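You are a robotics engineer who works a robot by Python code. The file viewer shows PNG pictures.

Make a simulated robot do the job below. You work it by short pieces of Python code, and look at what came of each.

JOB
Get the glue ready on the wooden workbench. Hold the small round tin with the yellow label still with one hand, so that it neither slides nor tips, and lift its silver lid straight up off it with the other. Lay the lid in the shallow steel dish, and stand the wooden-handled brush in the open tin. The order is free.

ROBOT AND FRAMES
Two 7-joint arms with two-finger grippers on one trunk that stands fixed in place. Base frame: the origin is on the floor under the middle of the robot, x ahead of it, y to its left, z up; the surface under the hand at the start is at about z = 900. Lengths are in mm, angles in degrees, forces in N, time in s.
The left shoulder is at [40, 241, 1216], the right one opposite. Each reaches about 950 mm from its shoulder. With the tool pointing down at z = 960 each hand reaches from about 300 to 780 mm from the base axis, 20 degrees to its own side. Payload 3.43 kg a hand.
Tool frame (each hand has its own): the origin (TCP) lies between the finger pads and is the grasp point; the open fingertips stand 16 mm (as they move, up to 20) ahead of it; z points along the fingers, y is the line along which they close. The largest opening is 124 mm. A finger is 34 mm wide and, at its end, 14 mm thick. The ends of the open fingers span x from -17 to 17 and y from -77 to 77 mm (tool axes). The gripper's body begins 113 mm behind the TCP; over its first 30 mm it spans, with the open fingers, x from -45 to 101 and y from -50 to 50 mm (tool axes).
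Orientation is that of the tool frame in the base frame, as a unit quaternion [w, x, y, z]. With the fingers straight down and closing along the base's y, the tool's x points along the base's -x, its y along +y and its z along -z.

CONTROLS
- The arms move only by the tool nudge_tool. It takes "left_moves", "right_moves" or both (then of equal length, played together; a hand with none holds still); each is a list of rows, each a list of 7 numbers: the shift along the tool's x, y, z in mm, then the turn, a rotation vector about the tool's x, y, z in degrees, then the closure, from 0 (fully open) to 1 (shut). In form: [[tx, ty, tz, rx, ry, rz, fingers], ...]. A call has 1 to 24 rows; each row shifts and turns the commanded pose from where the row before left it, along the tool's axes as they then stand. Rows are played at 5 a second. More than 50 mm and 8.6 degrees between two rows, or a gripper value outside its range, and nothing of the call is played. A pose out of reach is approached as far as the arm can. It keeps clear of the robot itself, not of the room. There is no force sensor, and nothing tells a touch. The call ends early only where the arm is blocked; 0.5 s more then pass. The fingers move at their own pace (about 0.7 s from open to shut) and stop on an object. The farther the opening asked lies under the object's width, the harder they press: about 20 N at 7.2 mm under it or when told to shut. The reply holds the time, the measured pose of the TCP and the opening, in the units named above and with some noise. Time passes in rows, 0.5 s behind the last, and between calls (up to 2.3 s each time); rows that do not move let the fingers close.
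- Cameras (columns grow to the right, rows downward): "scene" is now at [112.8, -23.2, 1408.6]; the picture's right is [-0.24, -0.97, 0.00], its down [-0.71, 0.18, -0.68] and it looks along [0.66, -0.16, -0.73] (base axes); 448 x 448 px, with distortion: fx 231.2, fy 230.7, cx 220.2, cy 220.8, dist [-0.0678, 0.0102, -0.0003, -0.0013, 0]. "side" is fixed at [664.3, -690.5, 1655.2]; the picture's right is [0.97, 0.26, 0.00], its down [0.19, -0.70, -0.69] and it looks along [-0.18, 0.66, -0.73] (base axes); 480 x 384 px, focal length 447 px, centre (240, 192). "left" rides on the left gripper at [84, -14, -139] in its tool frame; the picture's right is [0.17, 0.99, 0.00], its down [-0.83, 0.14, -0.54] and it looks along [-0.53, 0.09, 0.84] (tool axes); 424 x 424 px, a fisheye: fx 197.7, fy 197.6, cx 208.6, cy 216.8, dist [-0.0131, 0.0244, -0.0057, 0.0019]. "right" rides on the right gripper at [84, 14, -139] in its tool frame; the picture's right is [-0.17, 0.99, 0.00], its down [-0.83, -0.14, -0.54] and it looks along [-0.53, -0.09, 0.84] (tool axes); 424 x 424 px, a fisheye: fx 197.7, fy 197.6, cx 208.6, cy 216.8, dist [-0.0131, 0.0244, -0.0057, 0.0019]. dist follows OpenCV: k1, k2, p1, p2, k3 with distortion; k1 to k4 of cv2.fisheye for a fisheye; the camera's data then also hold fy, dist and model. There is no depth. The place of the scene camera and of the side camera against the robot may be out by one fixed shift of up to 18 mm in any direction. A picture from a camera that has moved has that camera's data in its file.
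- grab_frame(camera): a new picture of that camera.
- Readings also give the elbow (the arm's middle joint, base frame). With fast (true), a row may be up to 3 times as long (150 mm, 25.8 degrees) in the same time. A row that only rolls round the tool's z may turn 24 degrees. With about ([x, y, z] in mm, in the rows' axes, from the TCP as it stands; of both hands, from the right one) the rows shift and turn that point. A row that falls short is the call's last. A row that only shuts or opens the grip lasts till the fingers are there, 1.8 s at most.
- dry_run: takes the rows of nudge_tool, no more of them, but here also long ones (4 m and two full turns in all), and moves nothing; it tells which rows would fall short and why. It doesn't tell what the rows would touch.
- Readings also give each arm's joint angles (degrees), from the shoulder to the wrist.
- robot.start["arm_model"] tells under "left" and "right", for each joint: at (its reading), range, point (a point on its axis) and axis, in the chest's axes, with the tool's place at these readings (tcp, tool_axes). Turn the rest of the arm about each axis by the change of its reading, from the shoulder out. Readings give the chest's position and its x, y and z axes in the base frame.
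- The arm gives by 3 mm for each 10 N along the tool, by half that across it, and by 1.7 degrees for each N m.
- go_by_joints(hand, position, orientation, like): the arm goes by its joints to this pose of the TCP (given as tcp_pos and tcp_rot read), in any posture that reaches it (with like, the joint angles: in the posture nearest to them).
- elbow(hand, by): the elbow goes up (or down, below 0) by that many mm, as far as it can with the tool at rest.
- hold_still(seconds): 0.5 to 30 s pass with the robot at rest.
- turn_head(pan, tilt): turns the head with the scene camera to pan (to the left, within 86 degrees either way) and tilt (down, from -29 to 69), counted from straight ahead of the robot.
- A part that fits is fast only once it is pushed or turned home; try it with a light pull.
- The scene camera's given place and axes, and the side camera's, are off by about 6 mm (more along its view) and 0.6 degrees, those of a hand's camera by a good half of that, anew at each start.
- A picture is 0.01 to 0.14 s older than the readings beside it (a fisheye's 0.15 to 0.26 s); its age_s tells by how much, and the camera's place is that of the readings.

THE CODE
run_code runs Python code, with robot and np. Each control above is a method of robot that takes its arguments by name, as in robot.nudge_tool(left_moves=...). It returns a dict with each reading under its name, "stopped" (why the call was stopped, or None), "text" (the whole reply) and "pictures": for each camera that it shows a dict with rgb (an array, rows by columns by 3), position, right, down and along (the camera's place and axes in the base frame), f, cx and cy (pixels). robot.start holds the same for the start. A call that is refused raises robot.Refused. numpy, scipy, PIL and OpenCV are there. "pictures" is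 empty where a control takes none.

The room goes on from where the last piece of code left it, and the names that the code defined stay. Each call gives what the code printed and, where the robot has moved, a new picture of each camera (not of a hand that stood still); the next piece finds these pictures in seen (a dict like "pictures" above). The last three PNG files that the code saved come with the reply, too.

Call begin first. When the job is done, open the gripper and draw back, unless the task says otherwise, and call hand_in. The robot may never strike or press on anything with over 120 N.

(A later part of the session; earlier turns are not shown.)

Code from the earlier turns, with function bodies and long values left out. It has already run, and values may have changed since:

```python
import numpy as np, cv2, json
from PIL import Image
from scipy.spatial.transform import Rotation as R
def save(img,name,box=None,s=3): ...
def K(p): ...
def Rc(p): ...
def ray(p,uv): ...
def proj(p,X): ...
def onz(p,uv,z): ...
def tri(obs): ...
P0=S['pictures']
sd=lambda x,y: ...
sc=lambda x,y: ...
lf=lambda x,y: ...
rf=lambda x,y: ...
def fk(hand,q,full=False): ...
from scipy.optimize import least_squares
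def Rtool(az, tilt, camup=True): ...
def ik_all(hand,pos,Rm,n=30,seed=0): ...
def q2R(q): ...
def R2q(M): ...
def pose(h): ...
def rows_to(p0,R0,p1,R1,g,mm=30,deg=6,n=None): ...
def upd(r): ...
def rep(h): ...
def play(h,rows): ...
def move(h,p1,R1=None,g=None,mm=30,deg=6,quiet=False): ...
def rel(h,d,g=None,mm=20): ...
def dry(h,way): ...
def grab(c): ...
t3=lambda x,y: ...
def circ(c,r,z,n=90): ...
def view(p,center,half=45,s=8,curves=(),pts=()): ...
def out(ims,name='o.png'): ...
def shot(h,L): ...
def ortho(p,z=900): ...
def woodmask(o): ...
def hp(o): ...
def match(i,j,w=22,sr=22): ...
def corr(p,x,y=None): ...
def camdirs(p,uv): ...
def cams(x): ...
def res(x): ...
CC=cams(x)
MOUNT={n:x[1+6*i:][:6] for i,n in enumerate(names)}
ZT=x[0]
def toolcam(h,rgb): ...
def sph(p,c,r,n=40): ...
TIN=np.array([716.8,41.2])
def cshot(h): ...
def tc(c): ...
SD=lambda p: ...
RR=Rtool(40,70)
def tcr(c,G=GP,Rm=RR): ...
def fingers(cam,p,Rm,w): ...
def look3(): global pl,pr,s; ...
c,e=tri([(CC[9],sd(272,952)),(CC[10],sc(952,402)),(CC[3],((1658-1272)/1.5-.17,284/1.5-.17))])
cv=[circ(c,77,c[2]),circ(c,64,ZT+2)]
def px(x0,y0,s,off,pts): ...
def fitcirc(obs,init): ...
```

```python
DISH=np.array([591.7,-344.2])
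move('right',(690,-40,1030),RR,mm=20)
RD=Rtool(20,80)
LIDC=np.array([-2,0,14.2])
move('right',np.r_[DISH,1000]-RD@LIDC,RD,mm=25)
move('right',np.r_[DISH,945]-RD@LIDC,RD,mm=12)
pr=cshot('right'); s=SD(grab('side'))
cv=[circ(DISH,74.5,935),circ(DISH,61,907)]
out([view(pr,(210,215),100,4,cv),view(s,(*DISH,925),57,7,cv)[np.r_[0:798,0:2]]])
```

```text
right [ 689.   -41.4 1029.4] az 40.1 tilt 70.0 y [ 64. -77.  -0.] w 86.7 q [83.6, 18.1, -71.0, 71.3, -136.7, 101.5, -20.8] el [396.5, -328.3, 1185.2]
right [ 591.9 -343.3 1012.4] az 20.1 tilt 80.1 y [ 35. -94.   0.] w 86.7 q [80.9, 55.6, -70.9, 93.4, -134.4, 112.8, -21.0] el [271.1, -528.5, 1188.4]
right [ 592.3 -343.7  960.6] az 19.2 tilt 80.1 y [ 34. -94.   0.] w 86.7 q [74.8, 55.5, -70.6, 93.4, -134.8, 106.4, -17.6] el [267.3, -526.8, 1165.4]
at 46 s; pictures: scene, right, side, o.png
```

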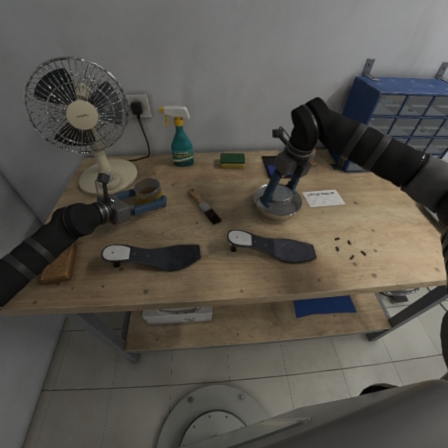

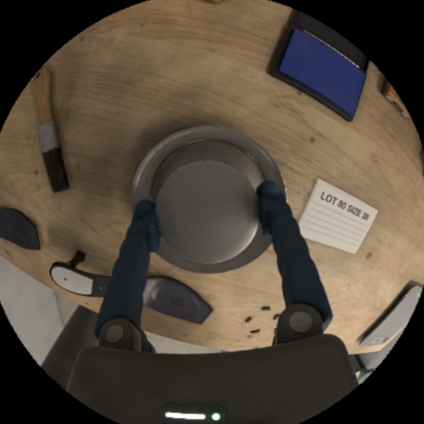

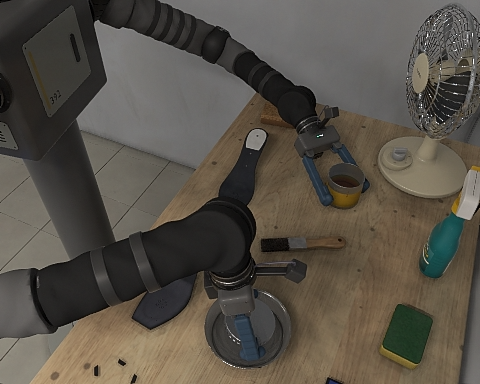

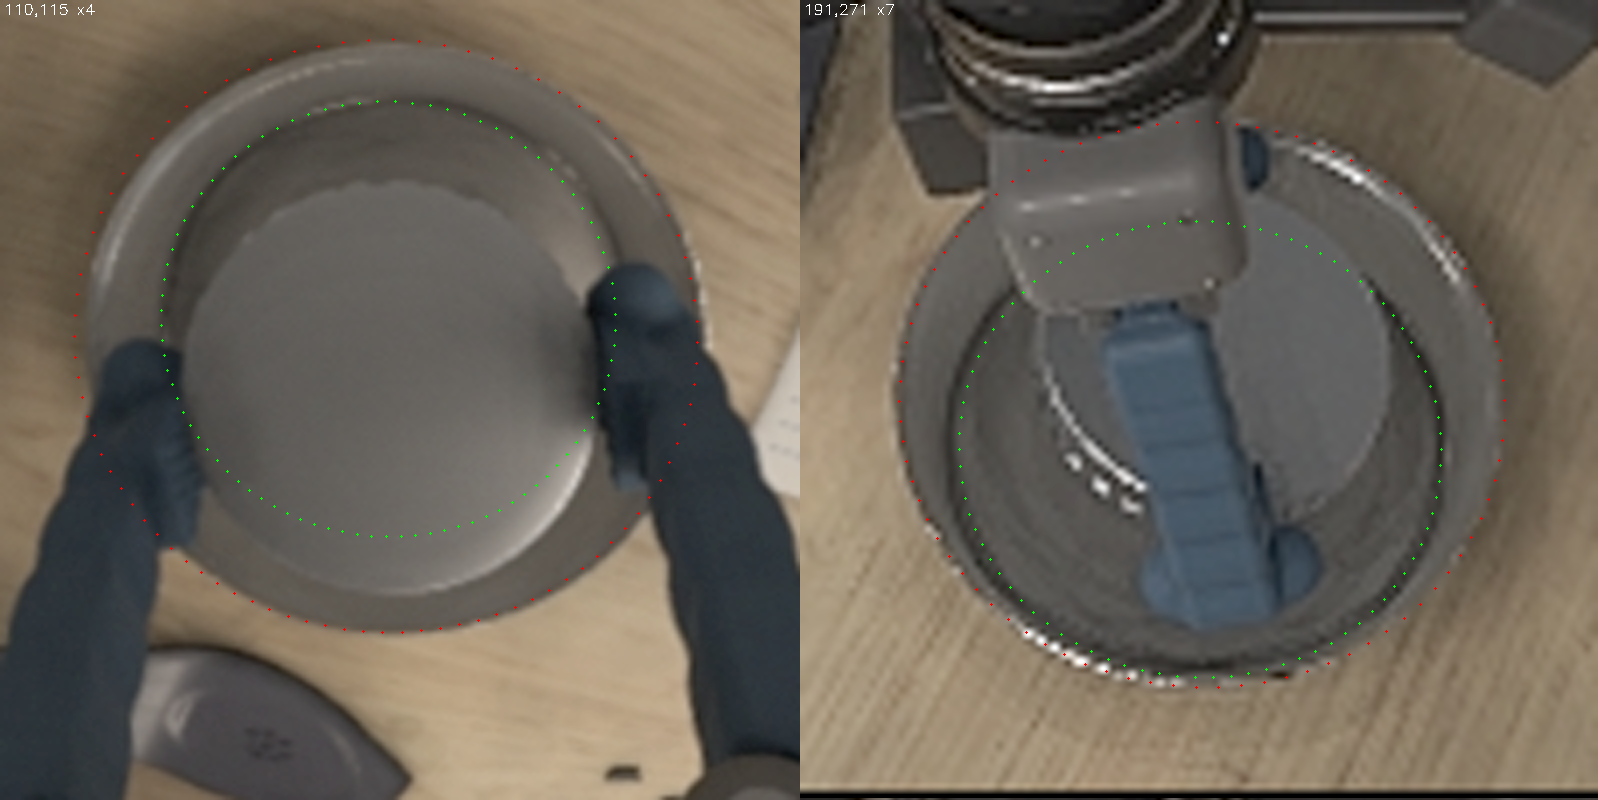

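```python
rel('right',RD[:,1]*1.0+[0,0,-28],mm=7)
ims=[]
pr=cshot('right'); ims.append(view(pr,(210,215),100,3,cv))
for i in range(2):
    rel('right',[0,0,-3],mm=1.5); pr=cshot('right'); ims.append(view(pr,(210,215),100,3,cv))
out(ims)
```

```text
right [ 590.3 -344.6  935. ] az 19.8 tilt 80.1 y [ 34. -94.  -0.] w 86.7 q [71.8, 55.6, -70.4, 93.2, -134.8, 103.1, -16.5] el [262.7, -527.1, 1151.1]
right [ 590.5 -344.6  934.9] az 19.9 tilt 80.2 y [ 34. -94.  -0.] w 86.7 q [71.8, 55.5, -70.5, 93.0, -134.9, 103.1, -16.5] el [264.2, -524.5, 1151.8]
right [ 590.5 -344.6  934.7] az 19.8 tilt 80.1 y [ 34. -94.  -0.] w 86.7 q [71.7, 55.5, -70.4, 93.1, -134.8, 102.9, -16.5] el [262.7, -527.8, 1152.5]
at 49 s; pictures: scene, right, side, o.png
```

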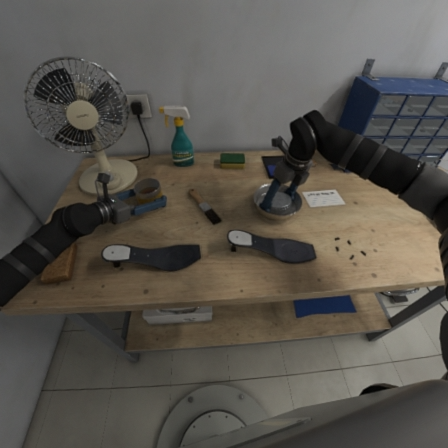

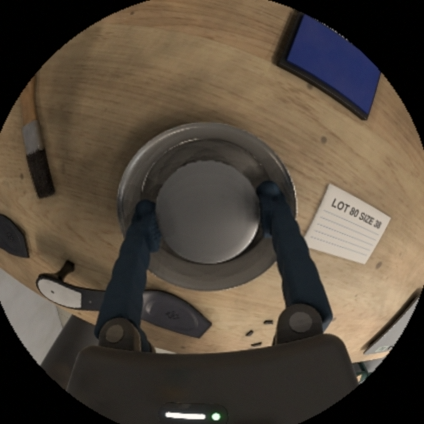

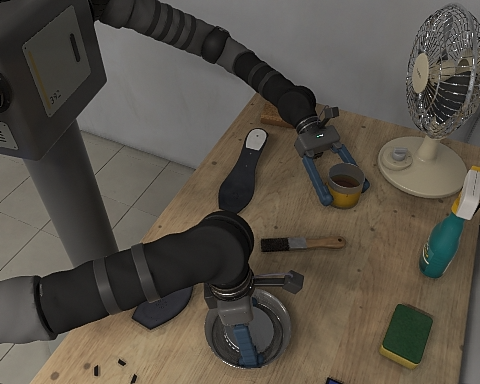

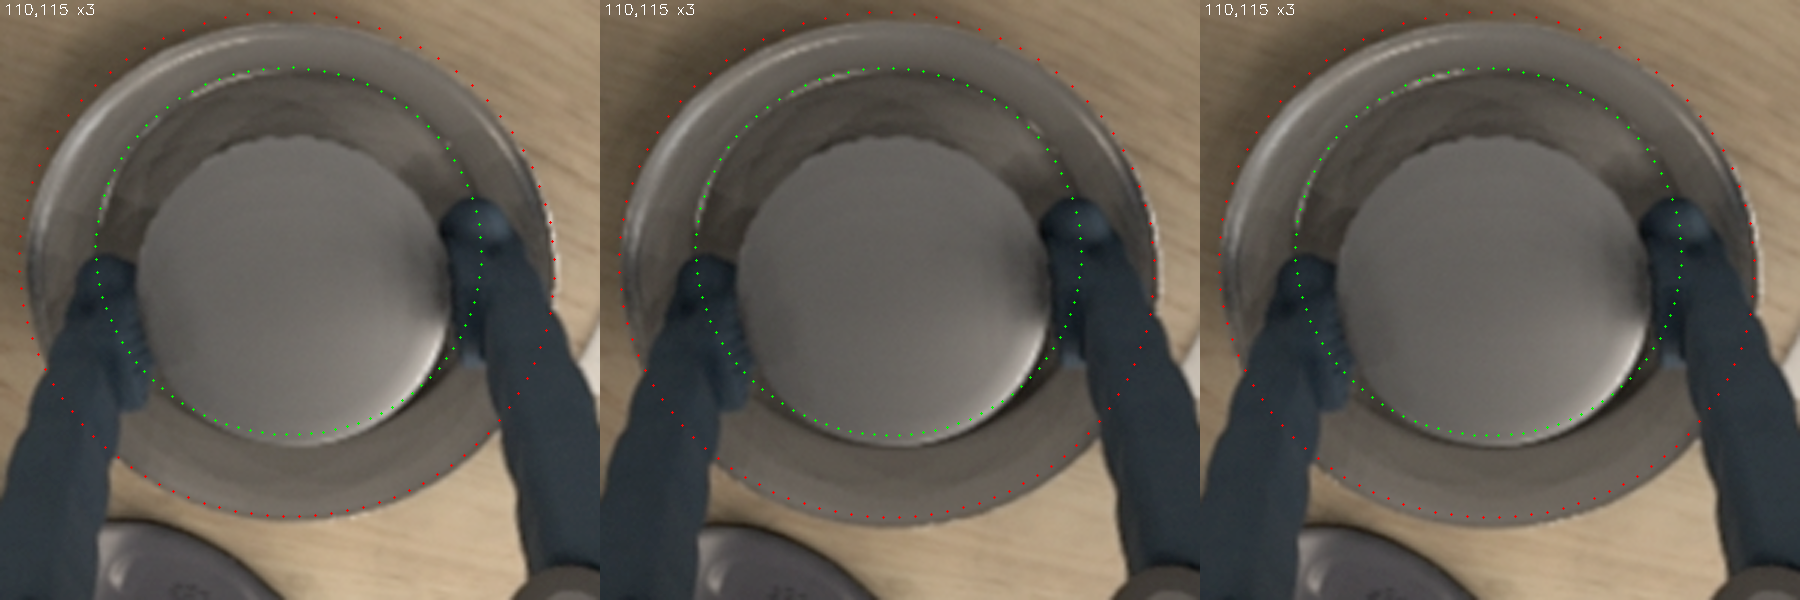

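```python
s1=SD(grab('side')); prA=cshot('right')
rel('right',[0,0,6],mm=2)
s2=SD(grab('side')); prB=cshot('right')
out([view(x_,(*DISH,915),52,6,cv) for x_ in (CC[9],s1,s2)],'s.png')
out([view(x_,(210,215),100,4,cv) for x_ in (prA,prB)],'o.png')
out([view(cshot('left'),(*DISH,915),40,10,cv),view(corr(grab('scene'),MOUNT['scene']),(*DISH,915),40,10,cv)],'l.png')
```

```text
right [ 590.7 -344.8  934.9] az 19.9 tilt 80.2 y [ 34. -94.  -0.] w 86.7 q [71.8, 55.5, -70.5, 93.0, -134.8, 103.1, -16.5] el [264.6, -527.3, 1151.0]
at 49 s; pictures: scene, side, s.png, o.png, l.png
```

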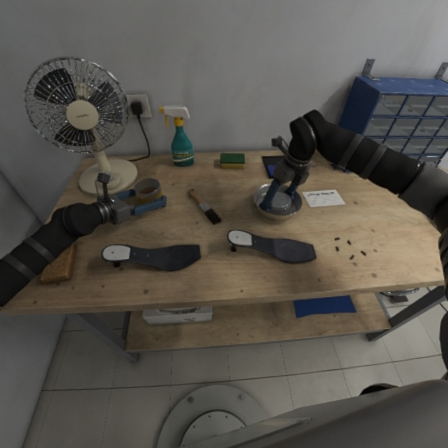

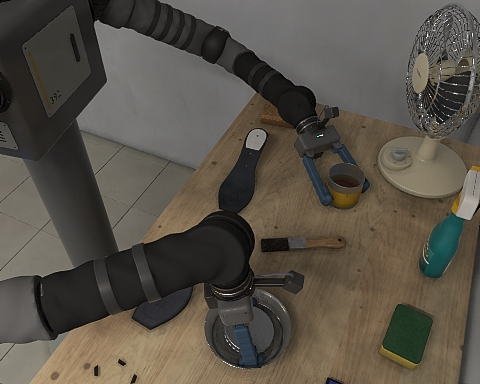

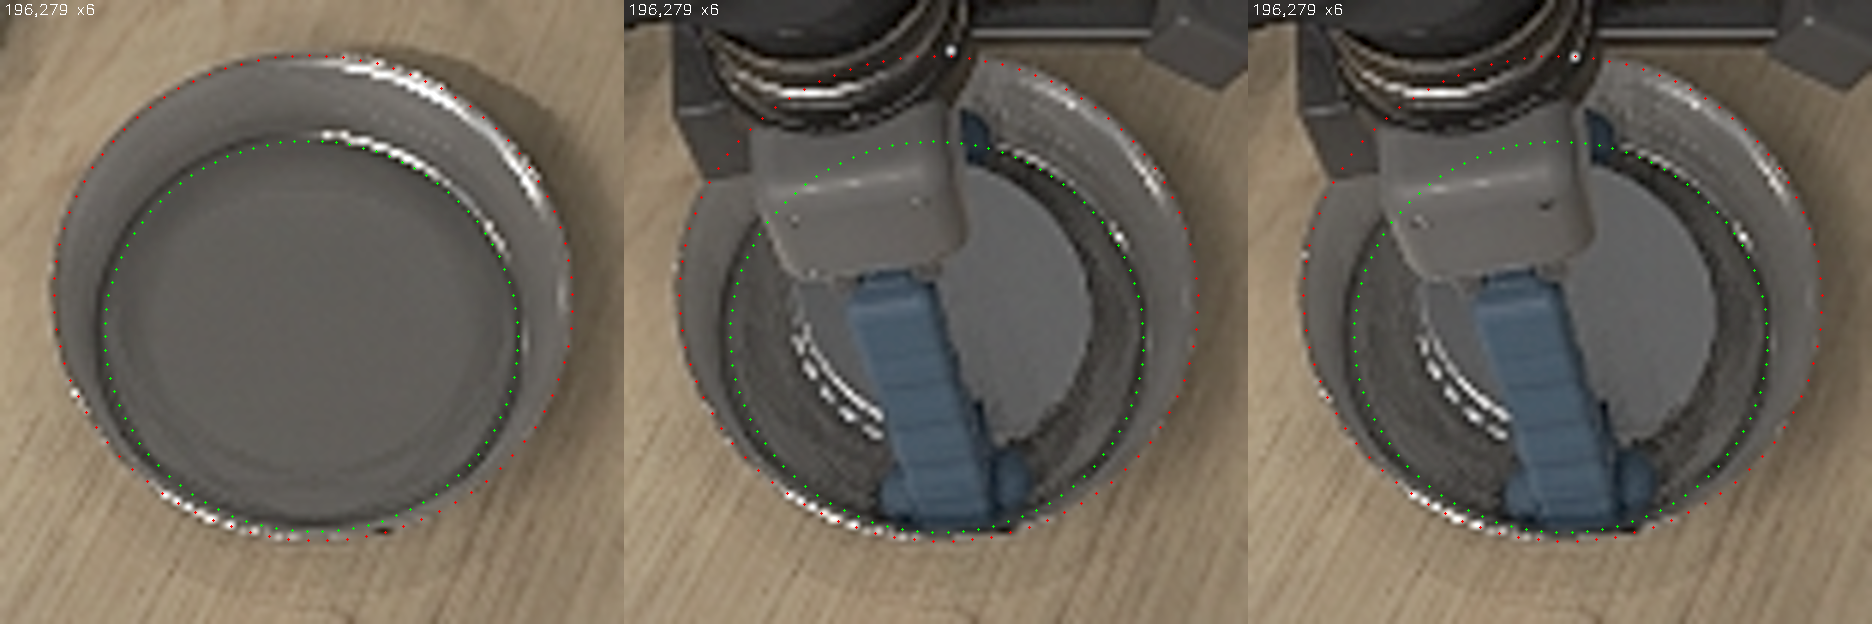

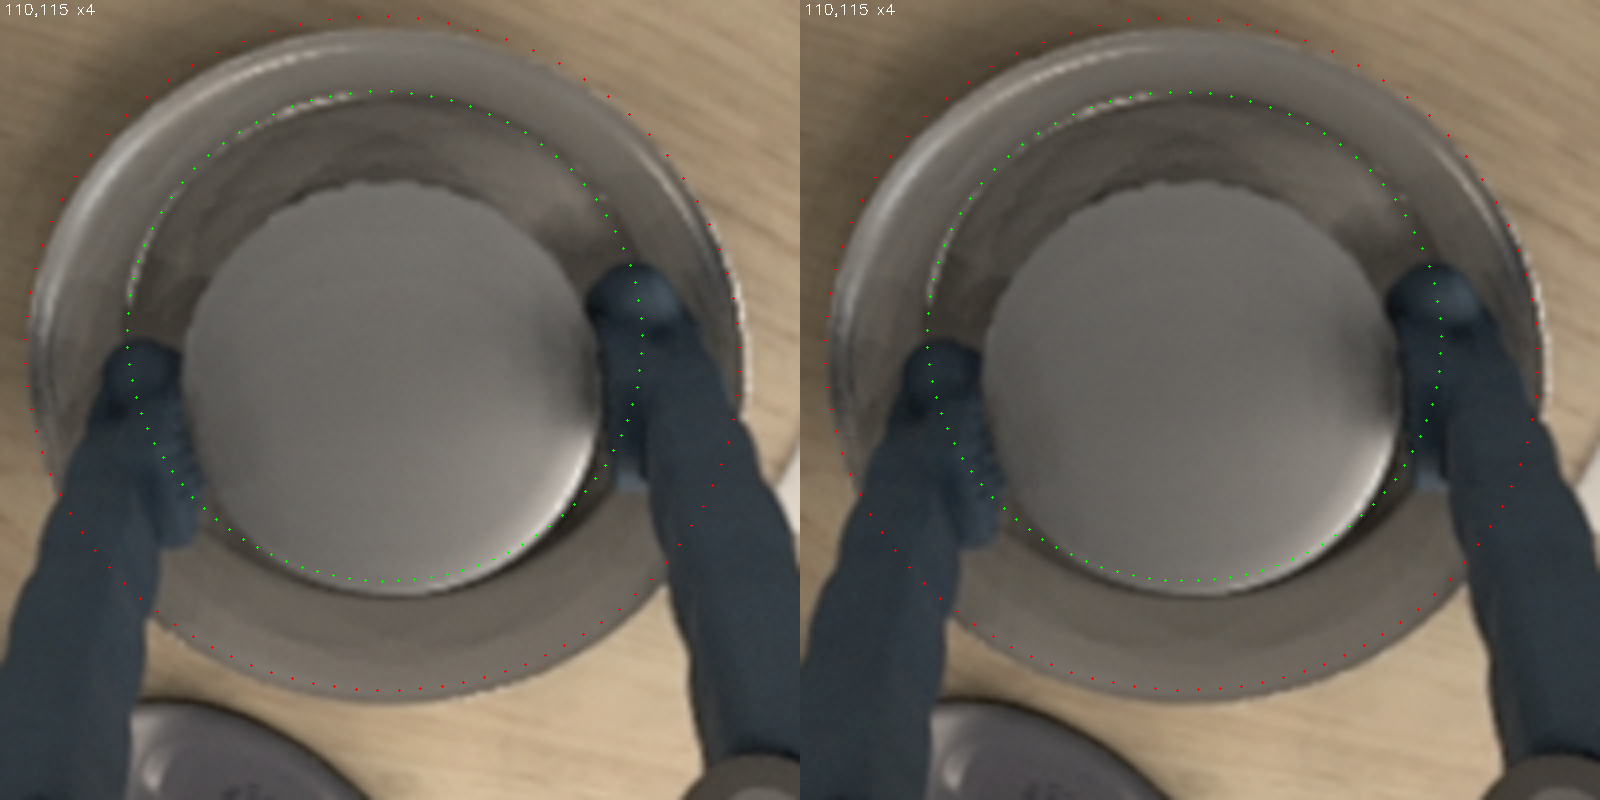

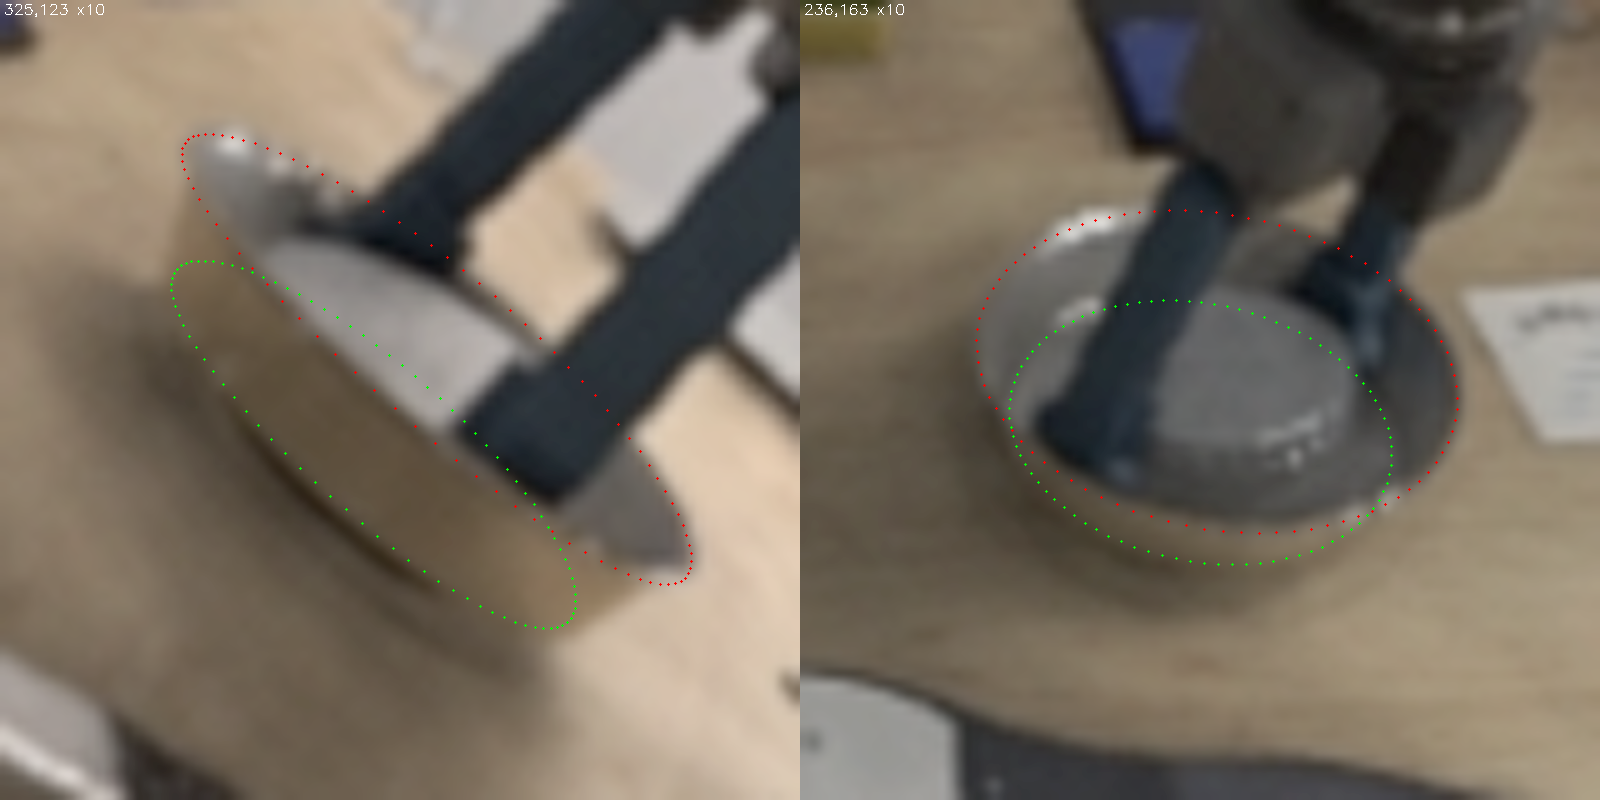

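```python
rel('right',[0,0,2.5],mm=2)
play('right',[[0,0,0,0,0,0,1-w_/124] for w_ in (80,84,87,90,93,93)]); rep('right')
s1=SD(grab('side')); prA=cshot('right')
out([view(s1,(*DISH,915),50,8,cv),view(prA,(210,215),100,4,cv)],'o.png')
```

```text
right [ 590.4 -344.8  935.5] az 19.2 tilt 80.1 y [ 34. -94.   0.] w 86.7 q [72.0, 55.5, -70.5, 93.2, -134.9, 103.2, -16.4] el [263.6, -528.6, 1153.4]
right [ 590.  -345.8  936.8] az 18.4 tilt 80.0 y [ 34. -94.   0.] w 92.8 q [72.0, 55.6, -70.5, 93.4, -135.0, 103.2, -16.3] el [263.6, -528.6, 1153.4]
at 52 s; pictures: scene, right, side, o.png
```

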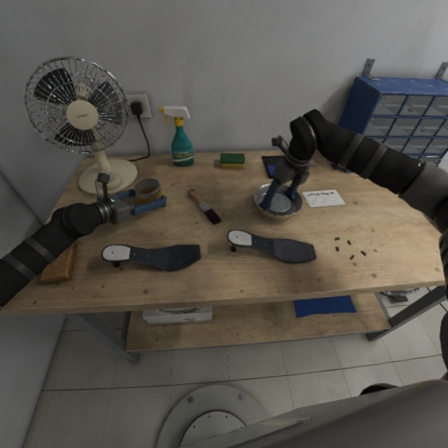

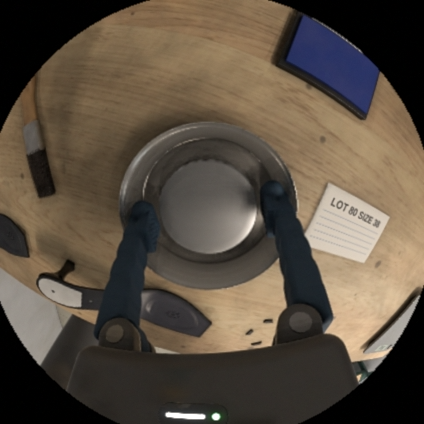

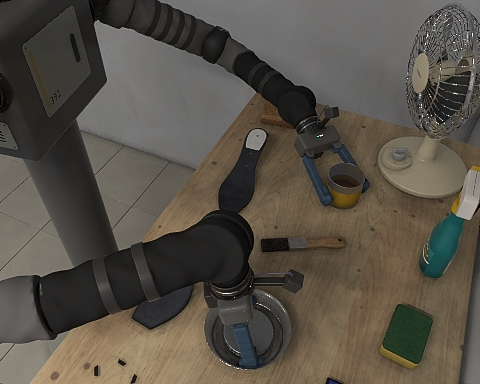

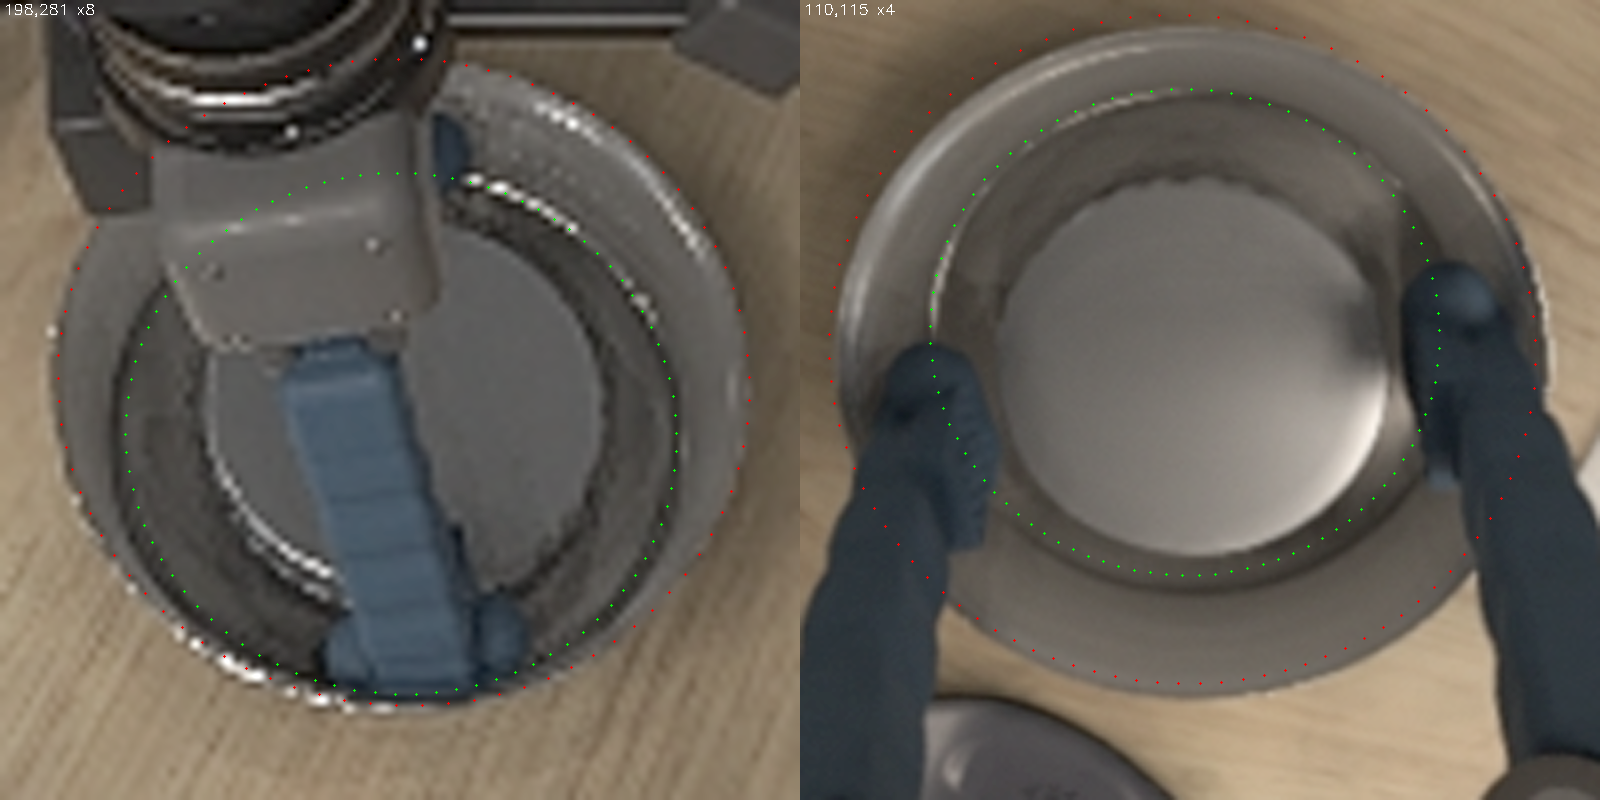

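```python
rel('right',[0,0,12],mm=4)
rel('right',[0,0,70],mm=15)
prD=cshot('right')
def ortho2(p,box,z,s=4):
    xs=np.arange(box[0],box[1],1/s);ys=np.arange(box[3],box[2],-1/s)
    Y,X=np.meshgrid(ys,xs,indexing='ij')
    u=proj(p,np.c_[X.ravel(),Y.ravel(),np.full(X.size,z)]).astype(np.float32).reshape(X.shape+(2,))
    im=cv2.remap(p['rgb'],u[...,0],u[...,1],cv2.INTER_CUBIC); im=(255*(im/255.)**.75).astype(np.uint8)
    for x_ in range(int(np.ceil(box[0]/20))*20,box[1],20):
        for y_ in range(int(np.ceil(box[2]/20))*20,box[3],20):
            cv2.circle(im,(int((x_-box[0])*s),int((box[3]-y_)*s)),1,(0,255,255),-1)
        cv2.putText(im,str(x_),(int((x_-box[0])*s)-12,12),0,.4,(0,255,255),1)
    for y_ in range(int(np.ceil(box[2]/20))*20,box[3],20): cv2.putText(im,str(y_),(0,int((box[3]-y_)*s)+4),0,.4,(0,255,255),1)
    return im
box=(545,760,-175,-65)
Image.fromarray(np.vstack([np.hstack([ortho2(CC[i],box,906) for i in ii]) for ii in ((1,3),(9,6))])).save('b.png')
pl=cshot('left')
out([view(pl,(210,200),80,5,[circ(TIN,40,967),circ(TIN,39,935)]),view(SD(grab('side')),(*TIN,940),40,10,[circ(TIN,40,967),circ(TIN,39,935)])])
```

```text
right [ 590.9 -345.9  947.3] az 18.5 tilt 80.1 y [ 34. -94.   0.] w 92.8 q [73.4, 55.7, -70.6, 93.4, -134.8, 104.6, -17.0] el [262.7, -529.0, 1159.7]
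right [ 589.9 -346.9 1017.5] az 18.4 tilt 80.0 y [ 34. -94.   0.] w 92.8 q [81.7, 55.7, -71.5, 93.2, -134.1, 112.8, -20.8] el [270.3, -527.8, 1190.1]
at 55 s; pictures: scene, right, side, b.png, o.png
```

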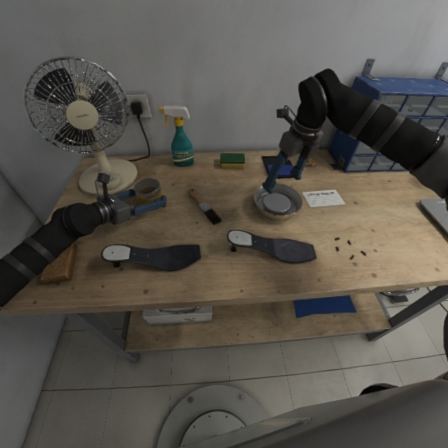

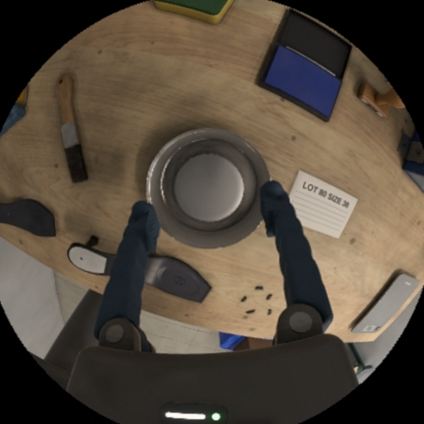

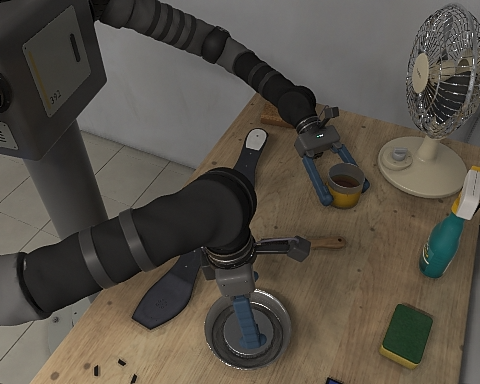

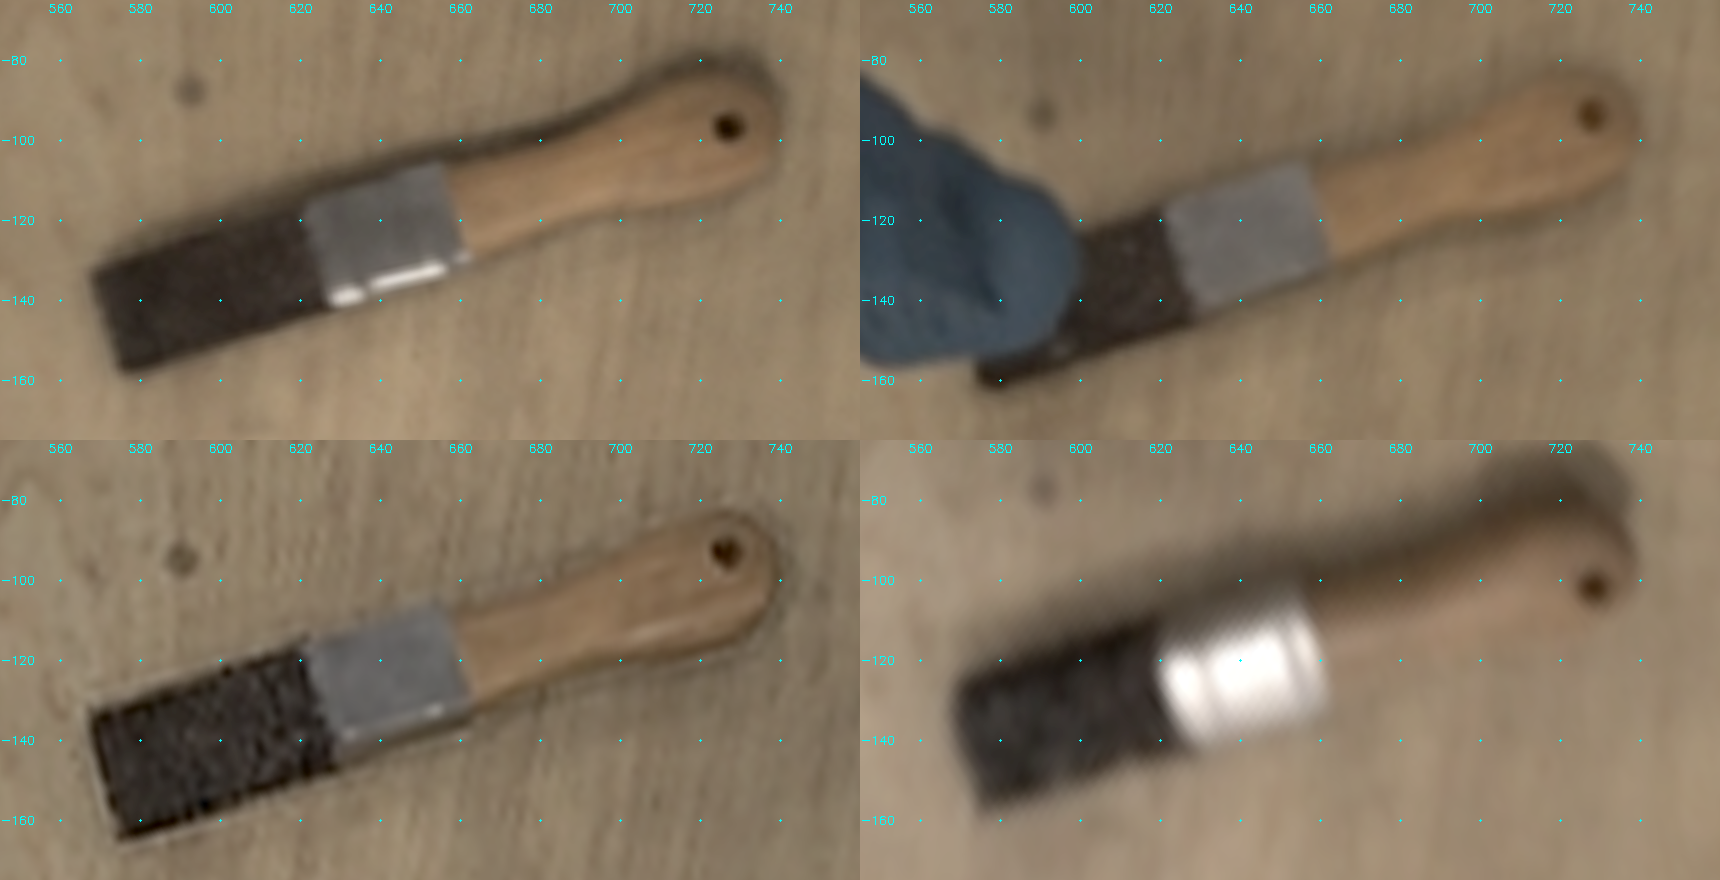

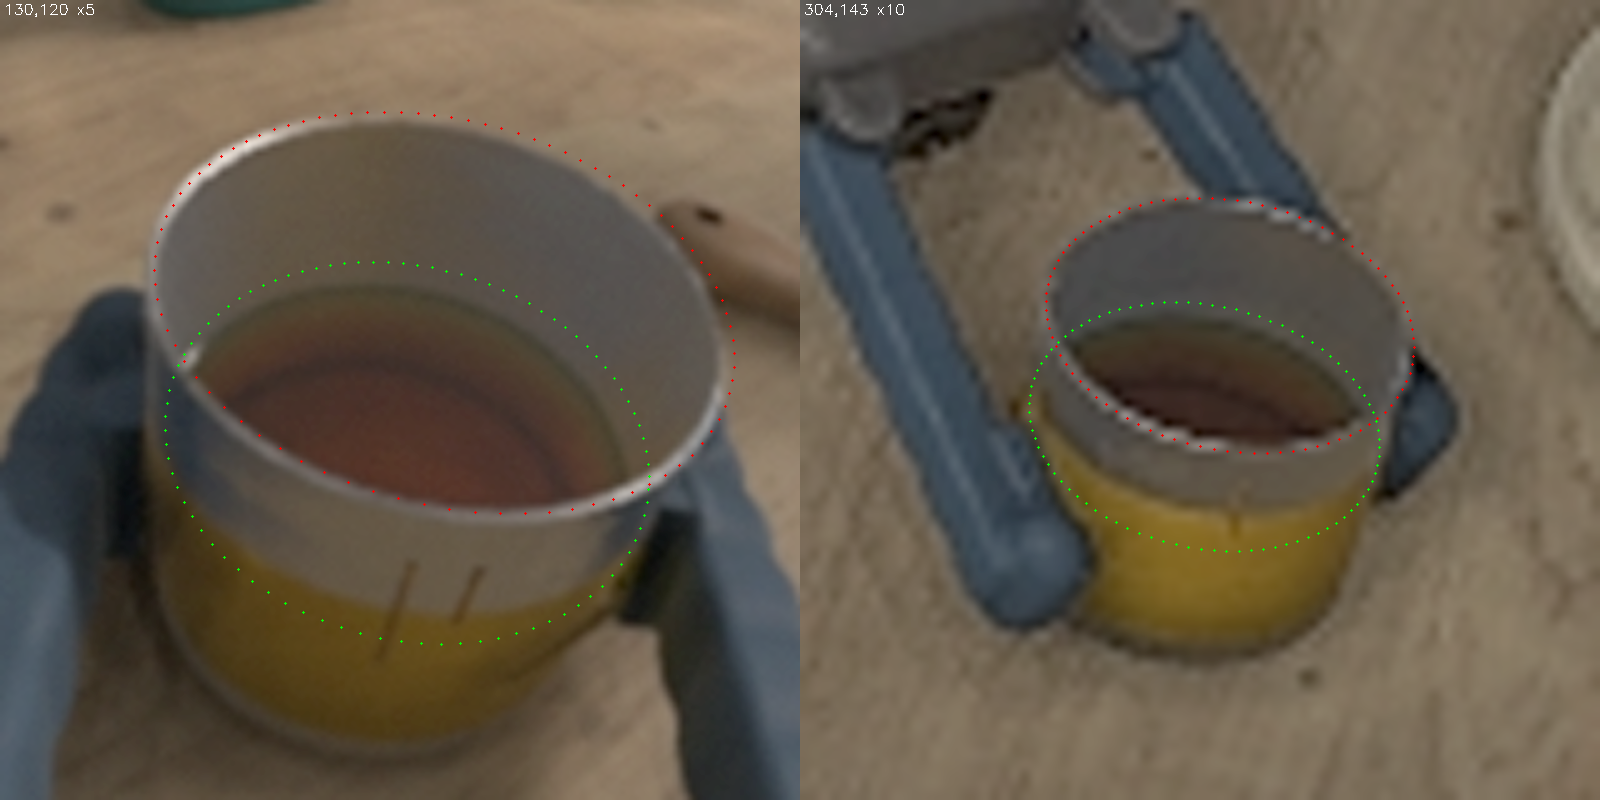

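```python
BAZ=17.3; bd=np.array([np.cos(np.radians(BAZ)),np.sin(np.radians(BAZ)),0])
BT=np.array([571.,-144.7,903.5]); SG=145
RB=Rtool(BAZ,86)
BG=BT+SG*bd
print(BG)
RF=Rtool(32,86-90+15)
dry('right',[(BG-70*RB[:,2],RB),(BG-15*RB[:,2],RB),(BG+[-30,0,190],RB),(np.array([700,-40,1140]),RF),(np.r_[TIN+[25,15],1140],RF),(np.r_[TIN+[25,15],1045],RF)])
for q in ik_all('right',np.r_[TIN+[25,15],1045],RF,14): print('R',q,fk('right',q,True)[2][3])
move('right',BG-100*RB[:,2],RB,g=1-58/124,mm=25)
move('right',BG-50*RB[:,2],RB,mm=15)
pr=cshot('right')
def brushpts(tip,d,n):
    y=np.cross(n,d)
    prof=[(s_,13) for s_ in range(0,95,4)]+[(100,11),(110,10.5),(120,10.5),(130,12.5),(140,14.5),(150,15.5),(160,15),(170,10),(176,0)]
    return np.array([tip+s_*d+sg*w_*y for s_,w_ in prof for sg in(-1,1)]+[tip+v*y for v in range(-12,13,3)])
out([view(pr,(210,235),110,4,[brushpts(BT,bd,np.array([0,0,1.])),[BG]])])
```

```text
[ 709.4 -101.6  903.5]
right hand would fall short: row 16, 17, 18, 19, 20, 21, 22, 23, 24 (row 16: joint 5 at its end (1 is at the shoulder); short by 4.0 mm and 4.0 degrees; another posture of the arm reaches the last pose)
R [  92.1   20.9 -112.8   89.4  159.6   41.6  101.8] [ 391.7 -345.3 1215.3]
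right [ 707.5 -102.6 1005.3] az 18.7 tilt 86.0 y [ 30. -95.  -0.] w 58.0 q [88.6, 10.7, -78.7, 47.6, -137.5, 114.4, -19.0] el [406.0, -275.4, 1213.6]
right [ 703.4 -101.2  953.2] az 18.4 tilt 85.9 y [ 30. -95.  -0.] w 58.0 q [82.9, 11.3, -76.3, 49.8, -140.5, 110.8, -16.3] el [400.5, -284.3, 1178.3]
at 59 s; pictures: scene, right, side, o.png
```

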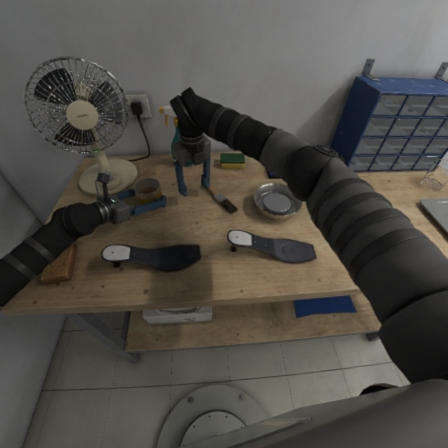

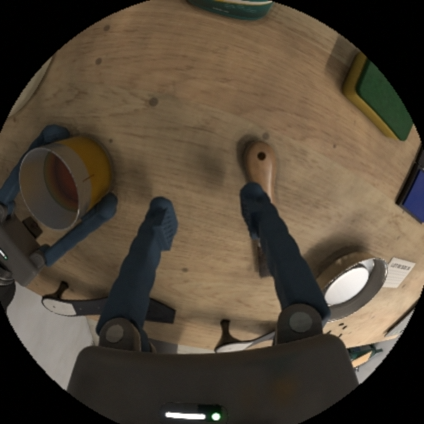

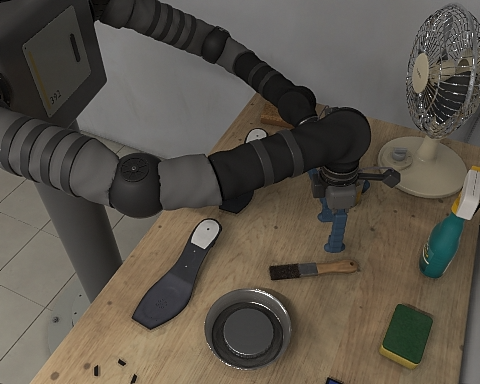

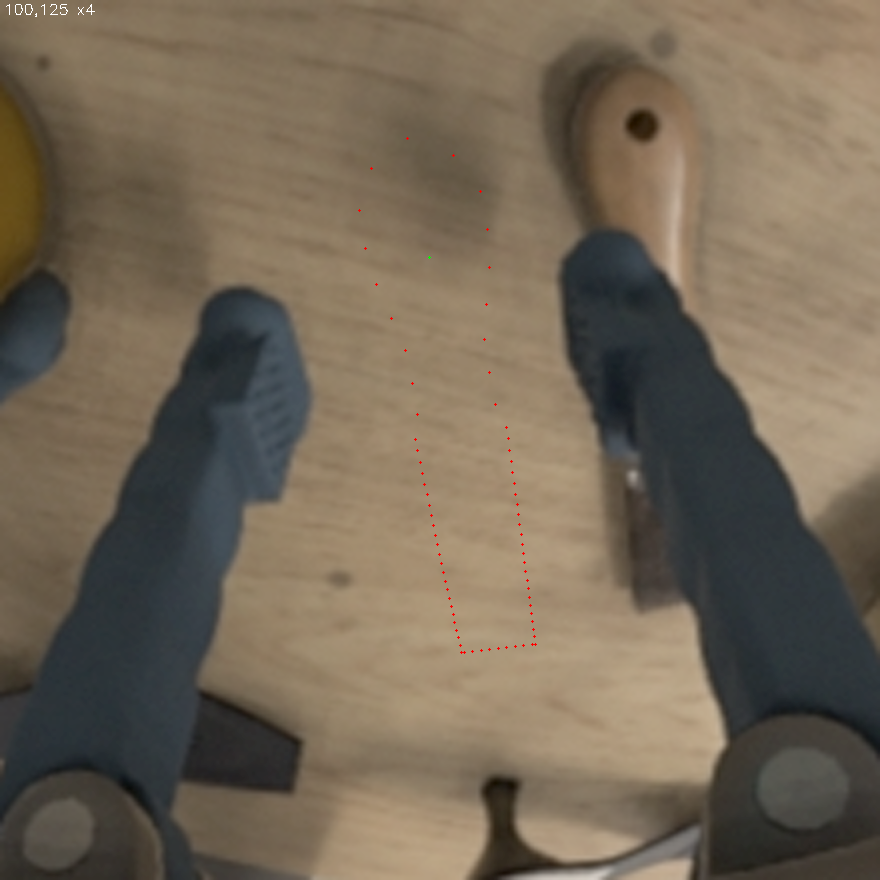

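```python
move('right',(690,-160,1010),Rtool(15,80),mm=15)
upd(robot.hold_still(seconds=1.0))
pr=cshot('right'); s=SD(grab('side'))
box=(565,780,-225,-105)
Image.fromarray(np.hstack([ortho2(x_,box,906) for x_ in (pr,s)])).save('b.png')
d=cv2.absdiff(s['rgb'],P0['side']['rgb']); save(np.clip(d.astype(int)*3,0,255).astype(np.uint8),'d.png',None,2)
```

```text
right [ 687.7 -158.8 1011.8] az 13.8 tilt 79.6 y [ 26. -97.   0.] w 58.0 q [84.8, 25.2, -74.1, 69.5, -140.9, 112.2, -9.5] el [382.0, -372.2, 1195.6]
at 61 s; pictures: scene, right, side, b.png, d.png
```

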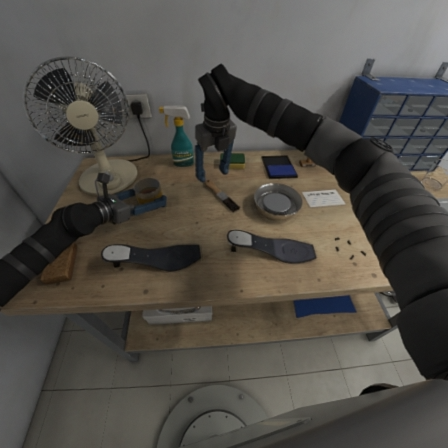

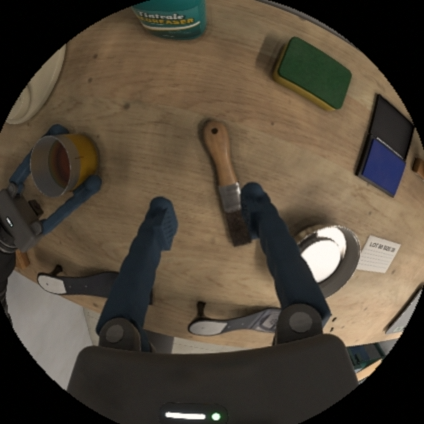

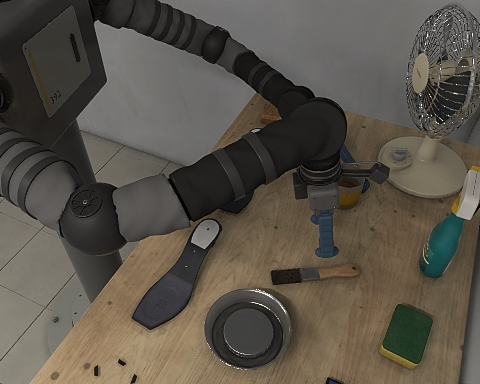

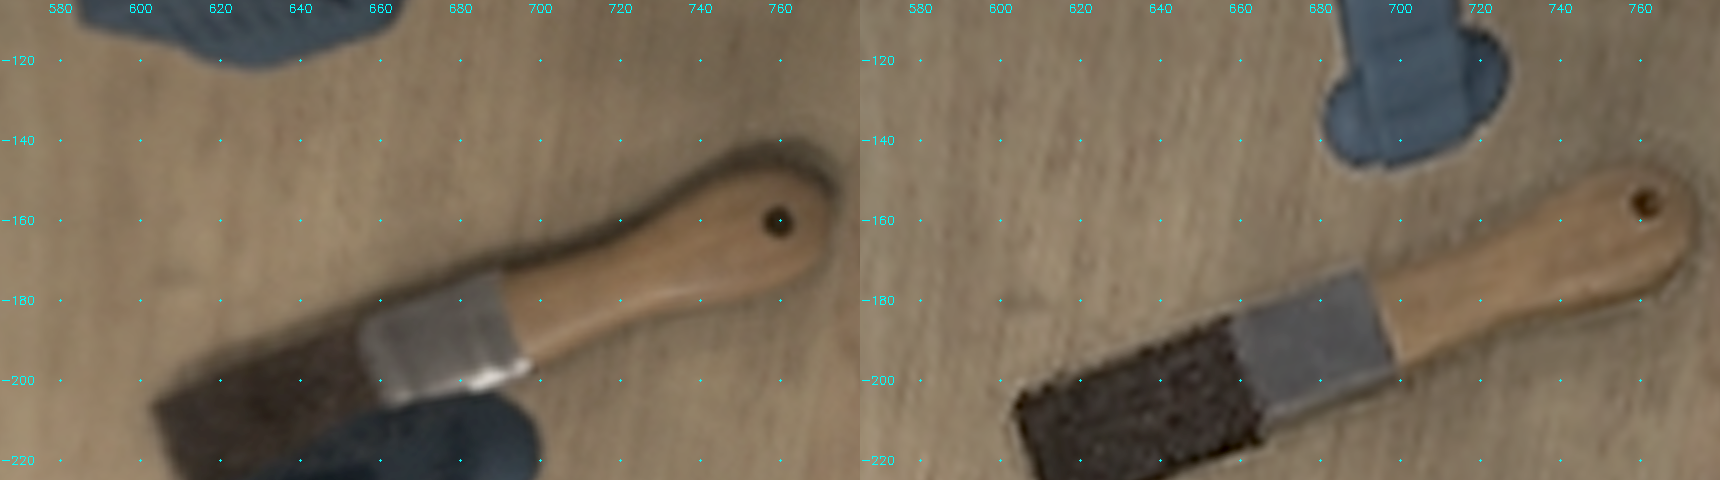

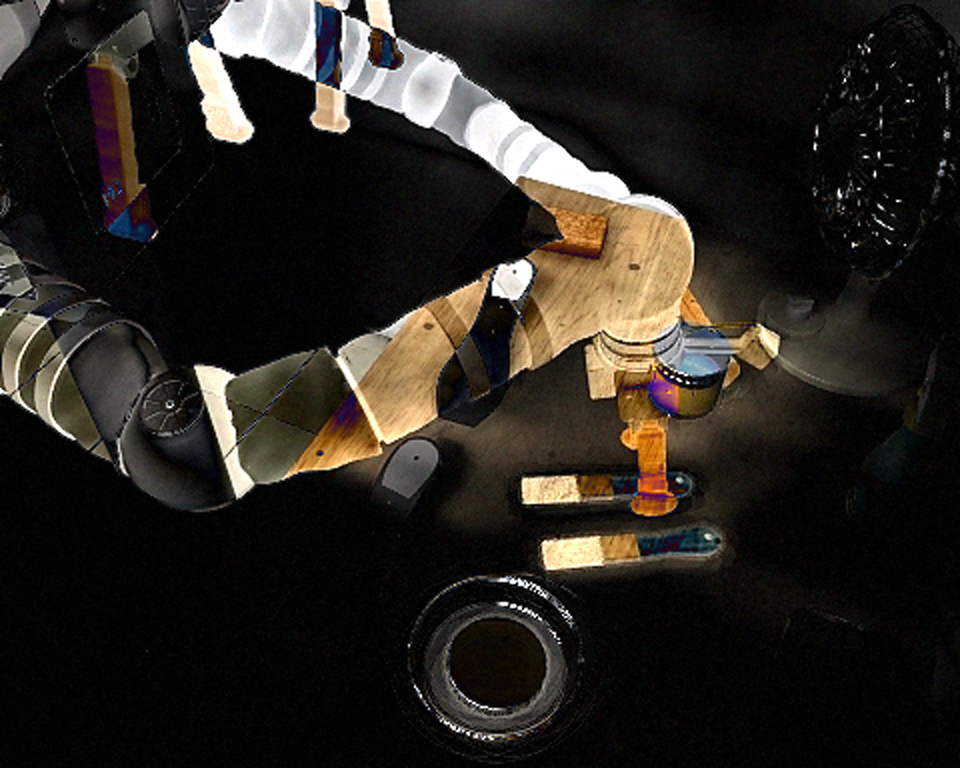

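```python
def ik_q3(hand,pos,Rm,q3,q0):
    def f(v):
        q=np.r_[v[:2],q3,v[2:]];p,r=fk(hand,q); return np.r_[p-pos,200*R.from_matrix(r@Rm.T).as_rotvec()]
    s_=least_squares(f,np.r_[q0[:2],q0[3:]],max_nfev=60); return np.r_[s_.x[:2],q3,s_.x[2:]],s_.cost
for az in (30,45,60):
  for tl in (8,20):
    q=np.array([85,20,-100,85,-170,40,70.])
    for q3 in (-120,-100,-80,-60,-40):
        u=np.array([np.cos(np.radians(az)),np.sin(np.radians(az))])
        q,c_=ik_q3('right',np.r_[TIN+50*u,1040],Rtool(az,tl),q3,q)
        print(az,tl,q.round(0),fk('right',q,True)[2][3].round(0),round(c_,1))
upd(robot.hold_still(seconds=1.5))
s2=SD(grab('side')); print(np.abs(s2['rgb'][250:295,260:375].astype(int)-s['rgb'][250:295,260:375]).mean())
Image.fromarray(np.hstack([ortho2(x_,(585,790,-240,-130),906) for x_ in (s,s2)])).save('b.png')
```

```text
30 8 [  94.   15. -120.   84. -208.   45.  114.] [ 400. -312. 1227.] 0.0
30 8 [  81.   20. -100.   84. -203.   41.   92.] [ 389. -336. 1156.] 0.0
30 8 [  68.   20.  -80.   84. -196.   39.   68.] [ 370. -337. 1086.] 0.0
30 8 [  55.   15.  -60.   84. -188.   38.   41.] [ 343. -312. 1020.] 0.0
30 8 [  43.    6.  -40.   84. -181.   40.   11.] [ 308. -258.  965.] 0.0
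30 20 [ 100.   14. -120.   83. -179.   36.   98.] [ 398. -306. 1261.] 0.0
30 20 [  87.   19. -100.   83. -173.   40.   70.] [ 395. -331. 1190.] 0.0
30 20 [  73.   19.  -80.   83. -172.   46.   47.] [ 382. -331. 1118.] 0.0
30 20 [  60.   14.  -60.   83. -173.   52.   25.] [ 361. -306. 1049.] 0.0
30 20 [  49.    5.  -40.   83. -178.   58.    2.] [ 331. -253.  992.] 0.0
45 8 [  94.   18. -120.   79. -233.   26.  143.] [ 396. -330. 1223.] 0.0
45 8 [  82.   22. -100.   79. -214.   17.  113.] [ 385. -352. 1159.] 0.0
45 8 [  69.   22.  -80.   79. -172.   14.   57.] [ 369. -352. 1095.] 0.0
45 8 [  57.   18.  -60.   79. -145.   21.    9.] [ 347. -330. 1034.] 0.0
45 8 [  47.   10.  -40.   79. -140.   34.  -20.] [ 320. -283.  982.] 0.0
45 20 [  99.   17. -120.   79. -190.   13.  113.] [ 395. -324. 1255.] 0.0
45 20 [  87.   21. -100.   79. -149.   18.   53.] [ 391. -347. 1190.] 0.0
45 20 [  74.   21.  -80.   79. -139.   28.   22.] [ 380. -347. 1125.] 0.0
45 20 [  62.   17.  -60.   79. -141.   39.    0.] [ 363. -324. 1062.] 0.0
45 20 [  52.    9.  -40.   79. -149.   52.  -19.] [ 340. -276. 1007.] 0.0
60 8 [  93.   18. -120.   70. -104.  -25.   37.] [ 396. -329. 1215.] 0.0
60 8 [  82.   22. -100.   70. -148.  -15.   60.] [ 387. -348. 1160.] 0.0
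60 8 [  71.   22.  -80.   70. -213.  -16.  112.] [ 373. -348. 1105.] 0.0
60 8 [  60.   18.  -60.   70. -246.  -27.  136.] [ 357. -329. 1051.] 0.0
60 8 [  51.   11.  -40.   70. -262.  -41.  143.] [ 337. -290. 1005.] 0.0
60 20 [  98.   17. -120.   70. -146.  -14.   76.] [ 396. -324. 1246.] 0.0
60 20 [  87.   21. -100.   70. -217.  -15.  133.] [ 391. -343. 1190.] 0.0
60 20 [  76.   21.  -80.   70. -248.  -27.  155.] [ 383. -343. 1132.] 0.0
60 20 [  65.   17.  -60.   70. -263.  -40.  162.] [ 370. -324. 1077.] 0.0
60 20 [  56.   10.  -40.   70. -273.  -55.  162.] [ 354. -283. 1029.] 0.0
0.8129468599033817
at 63 s; pictures: scene, side, b.png
```

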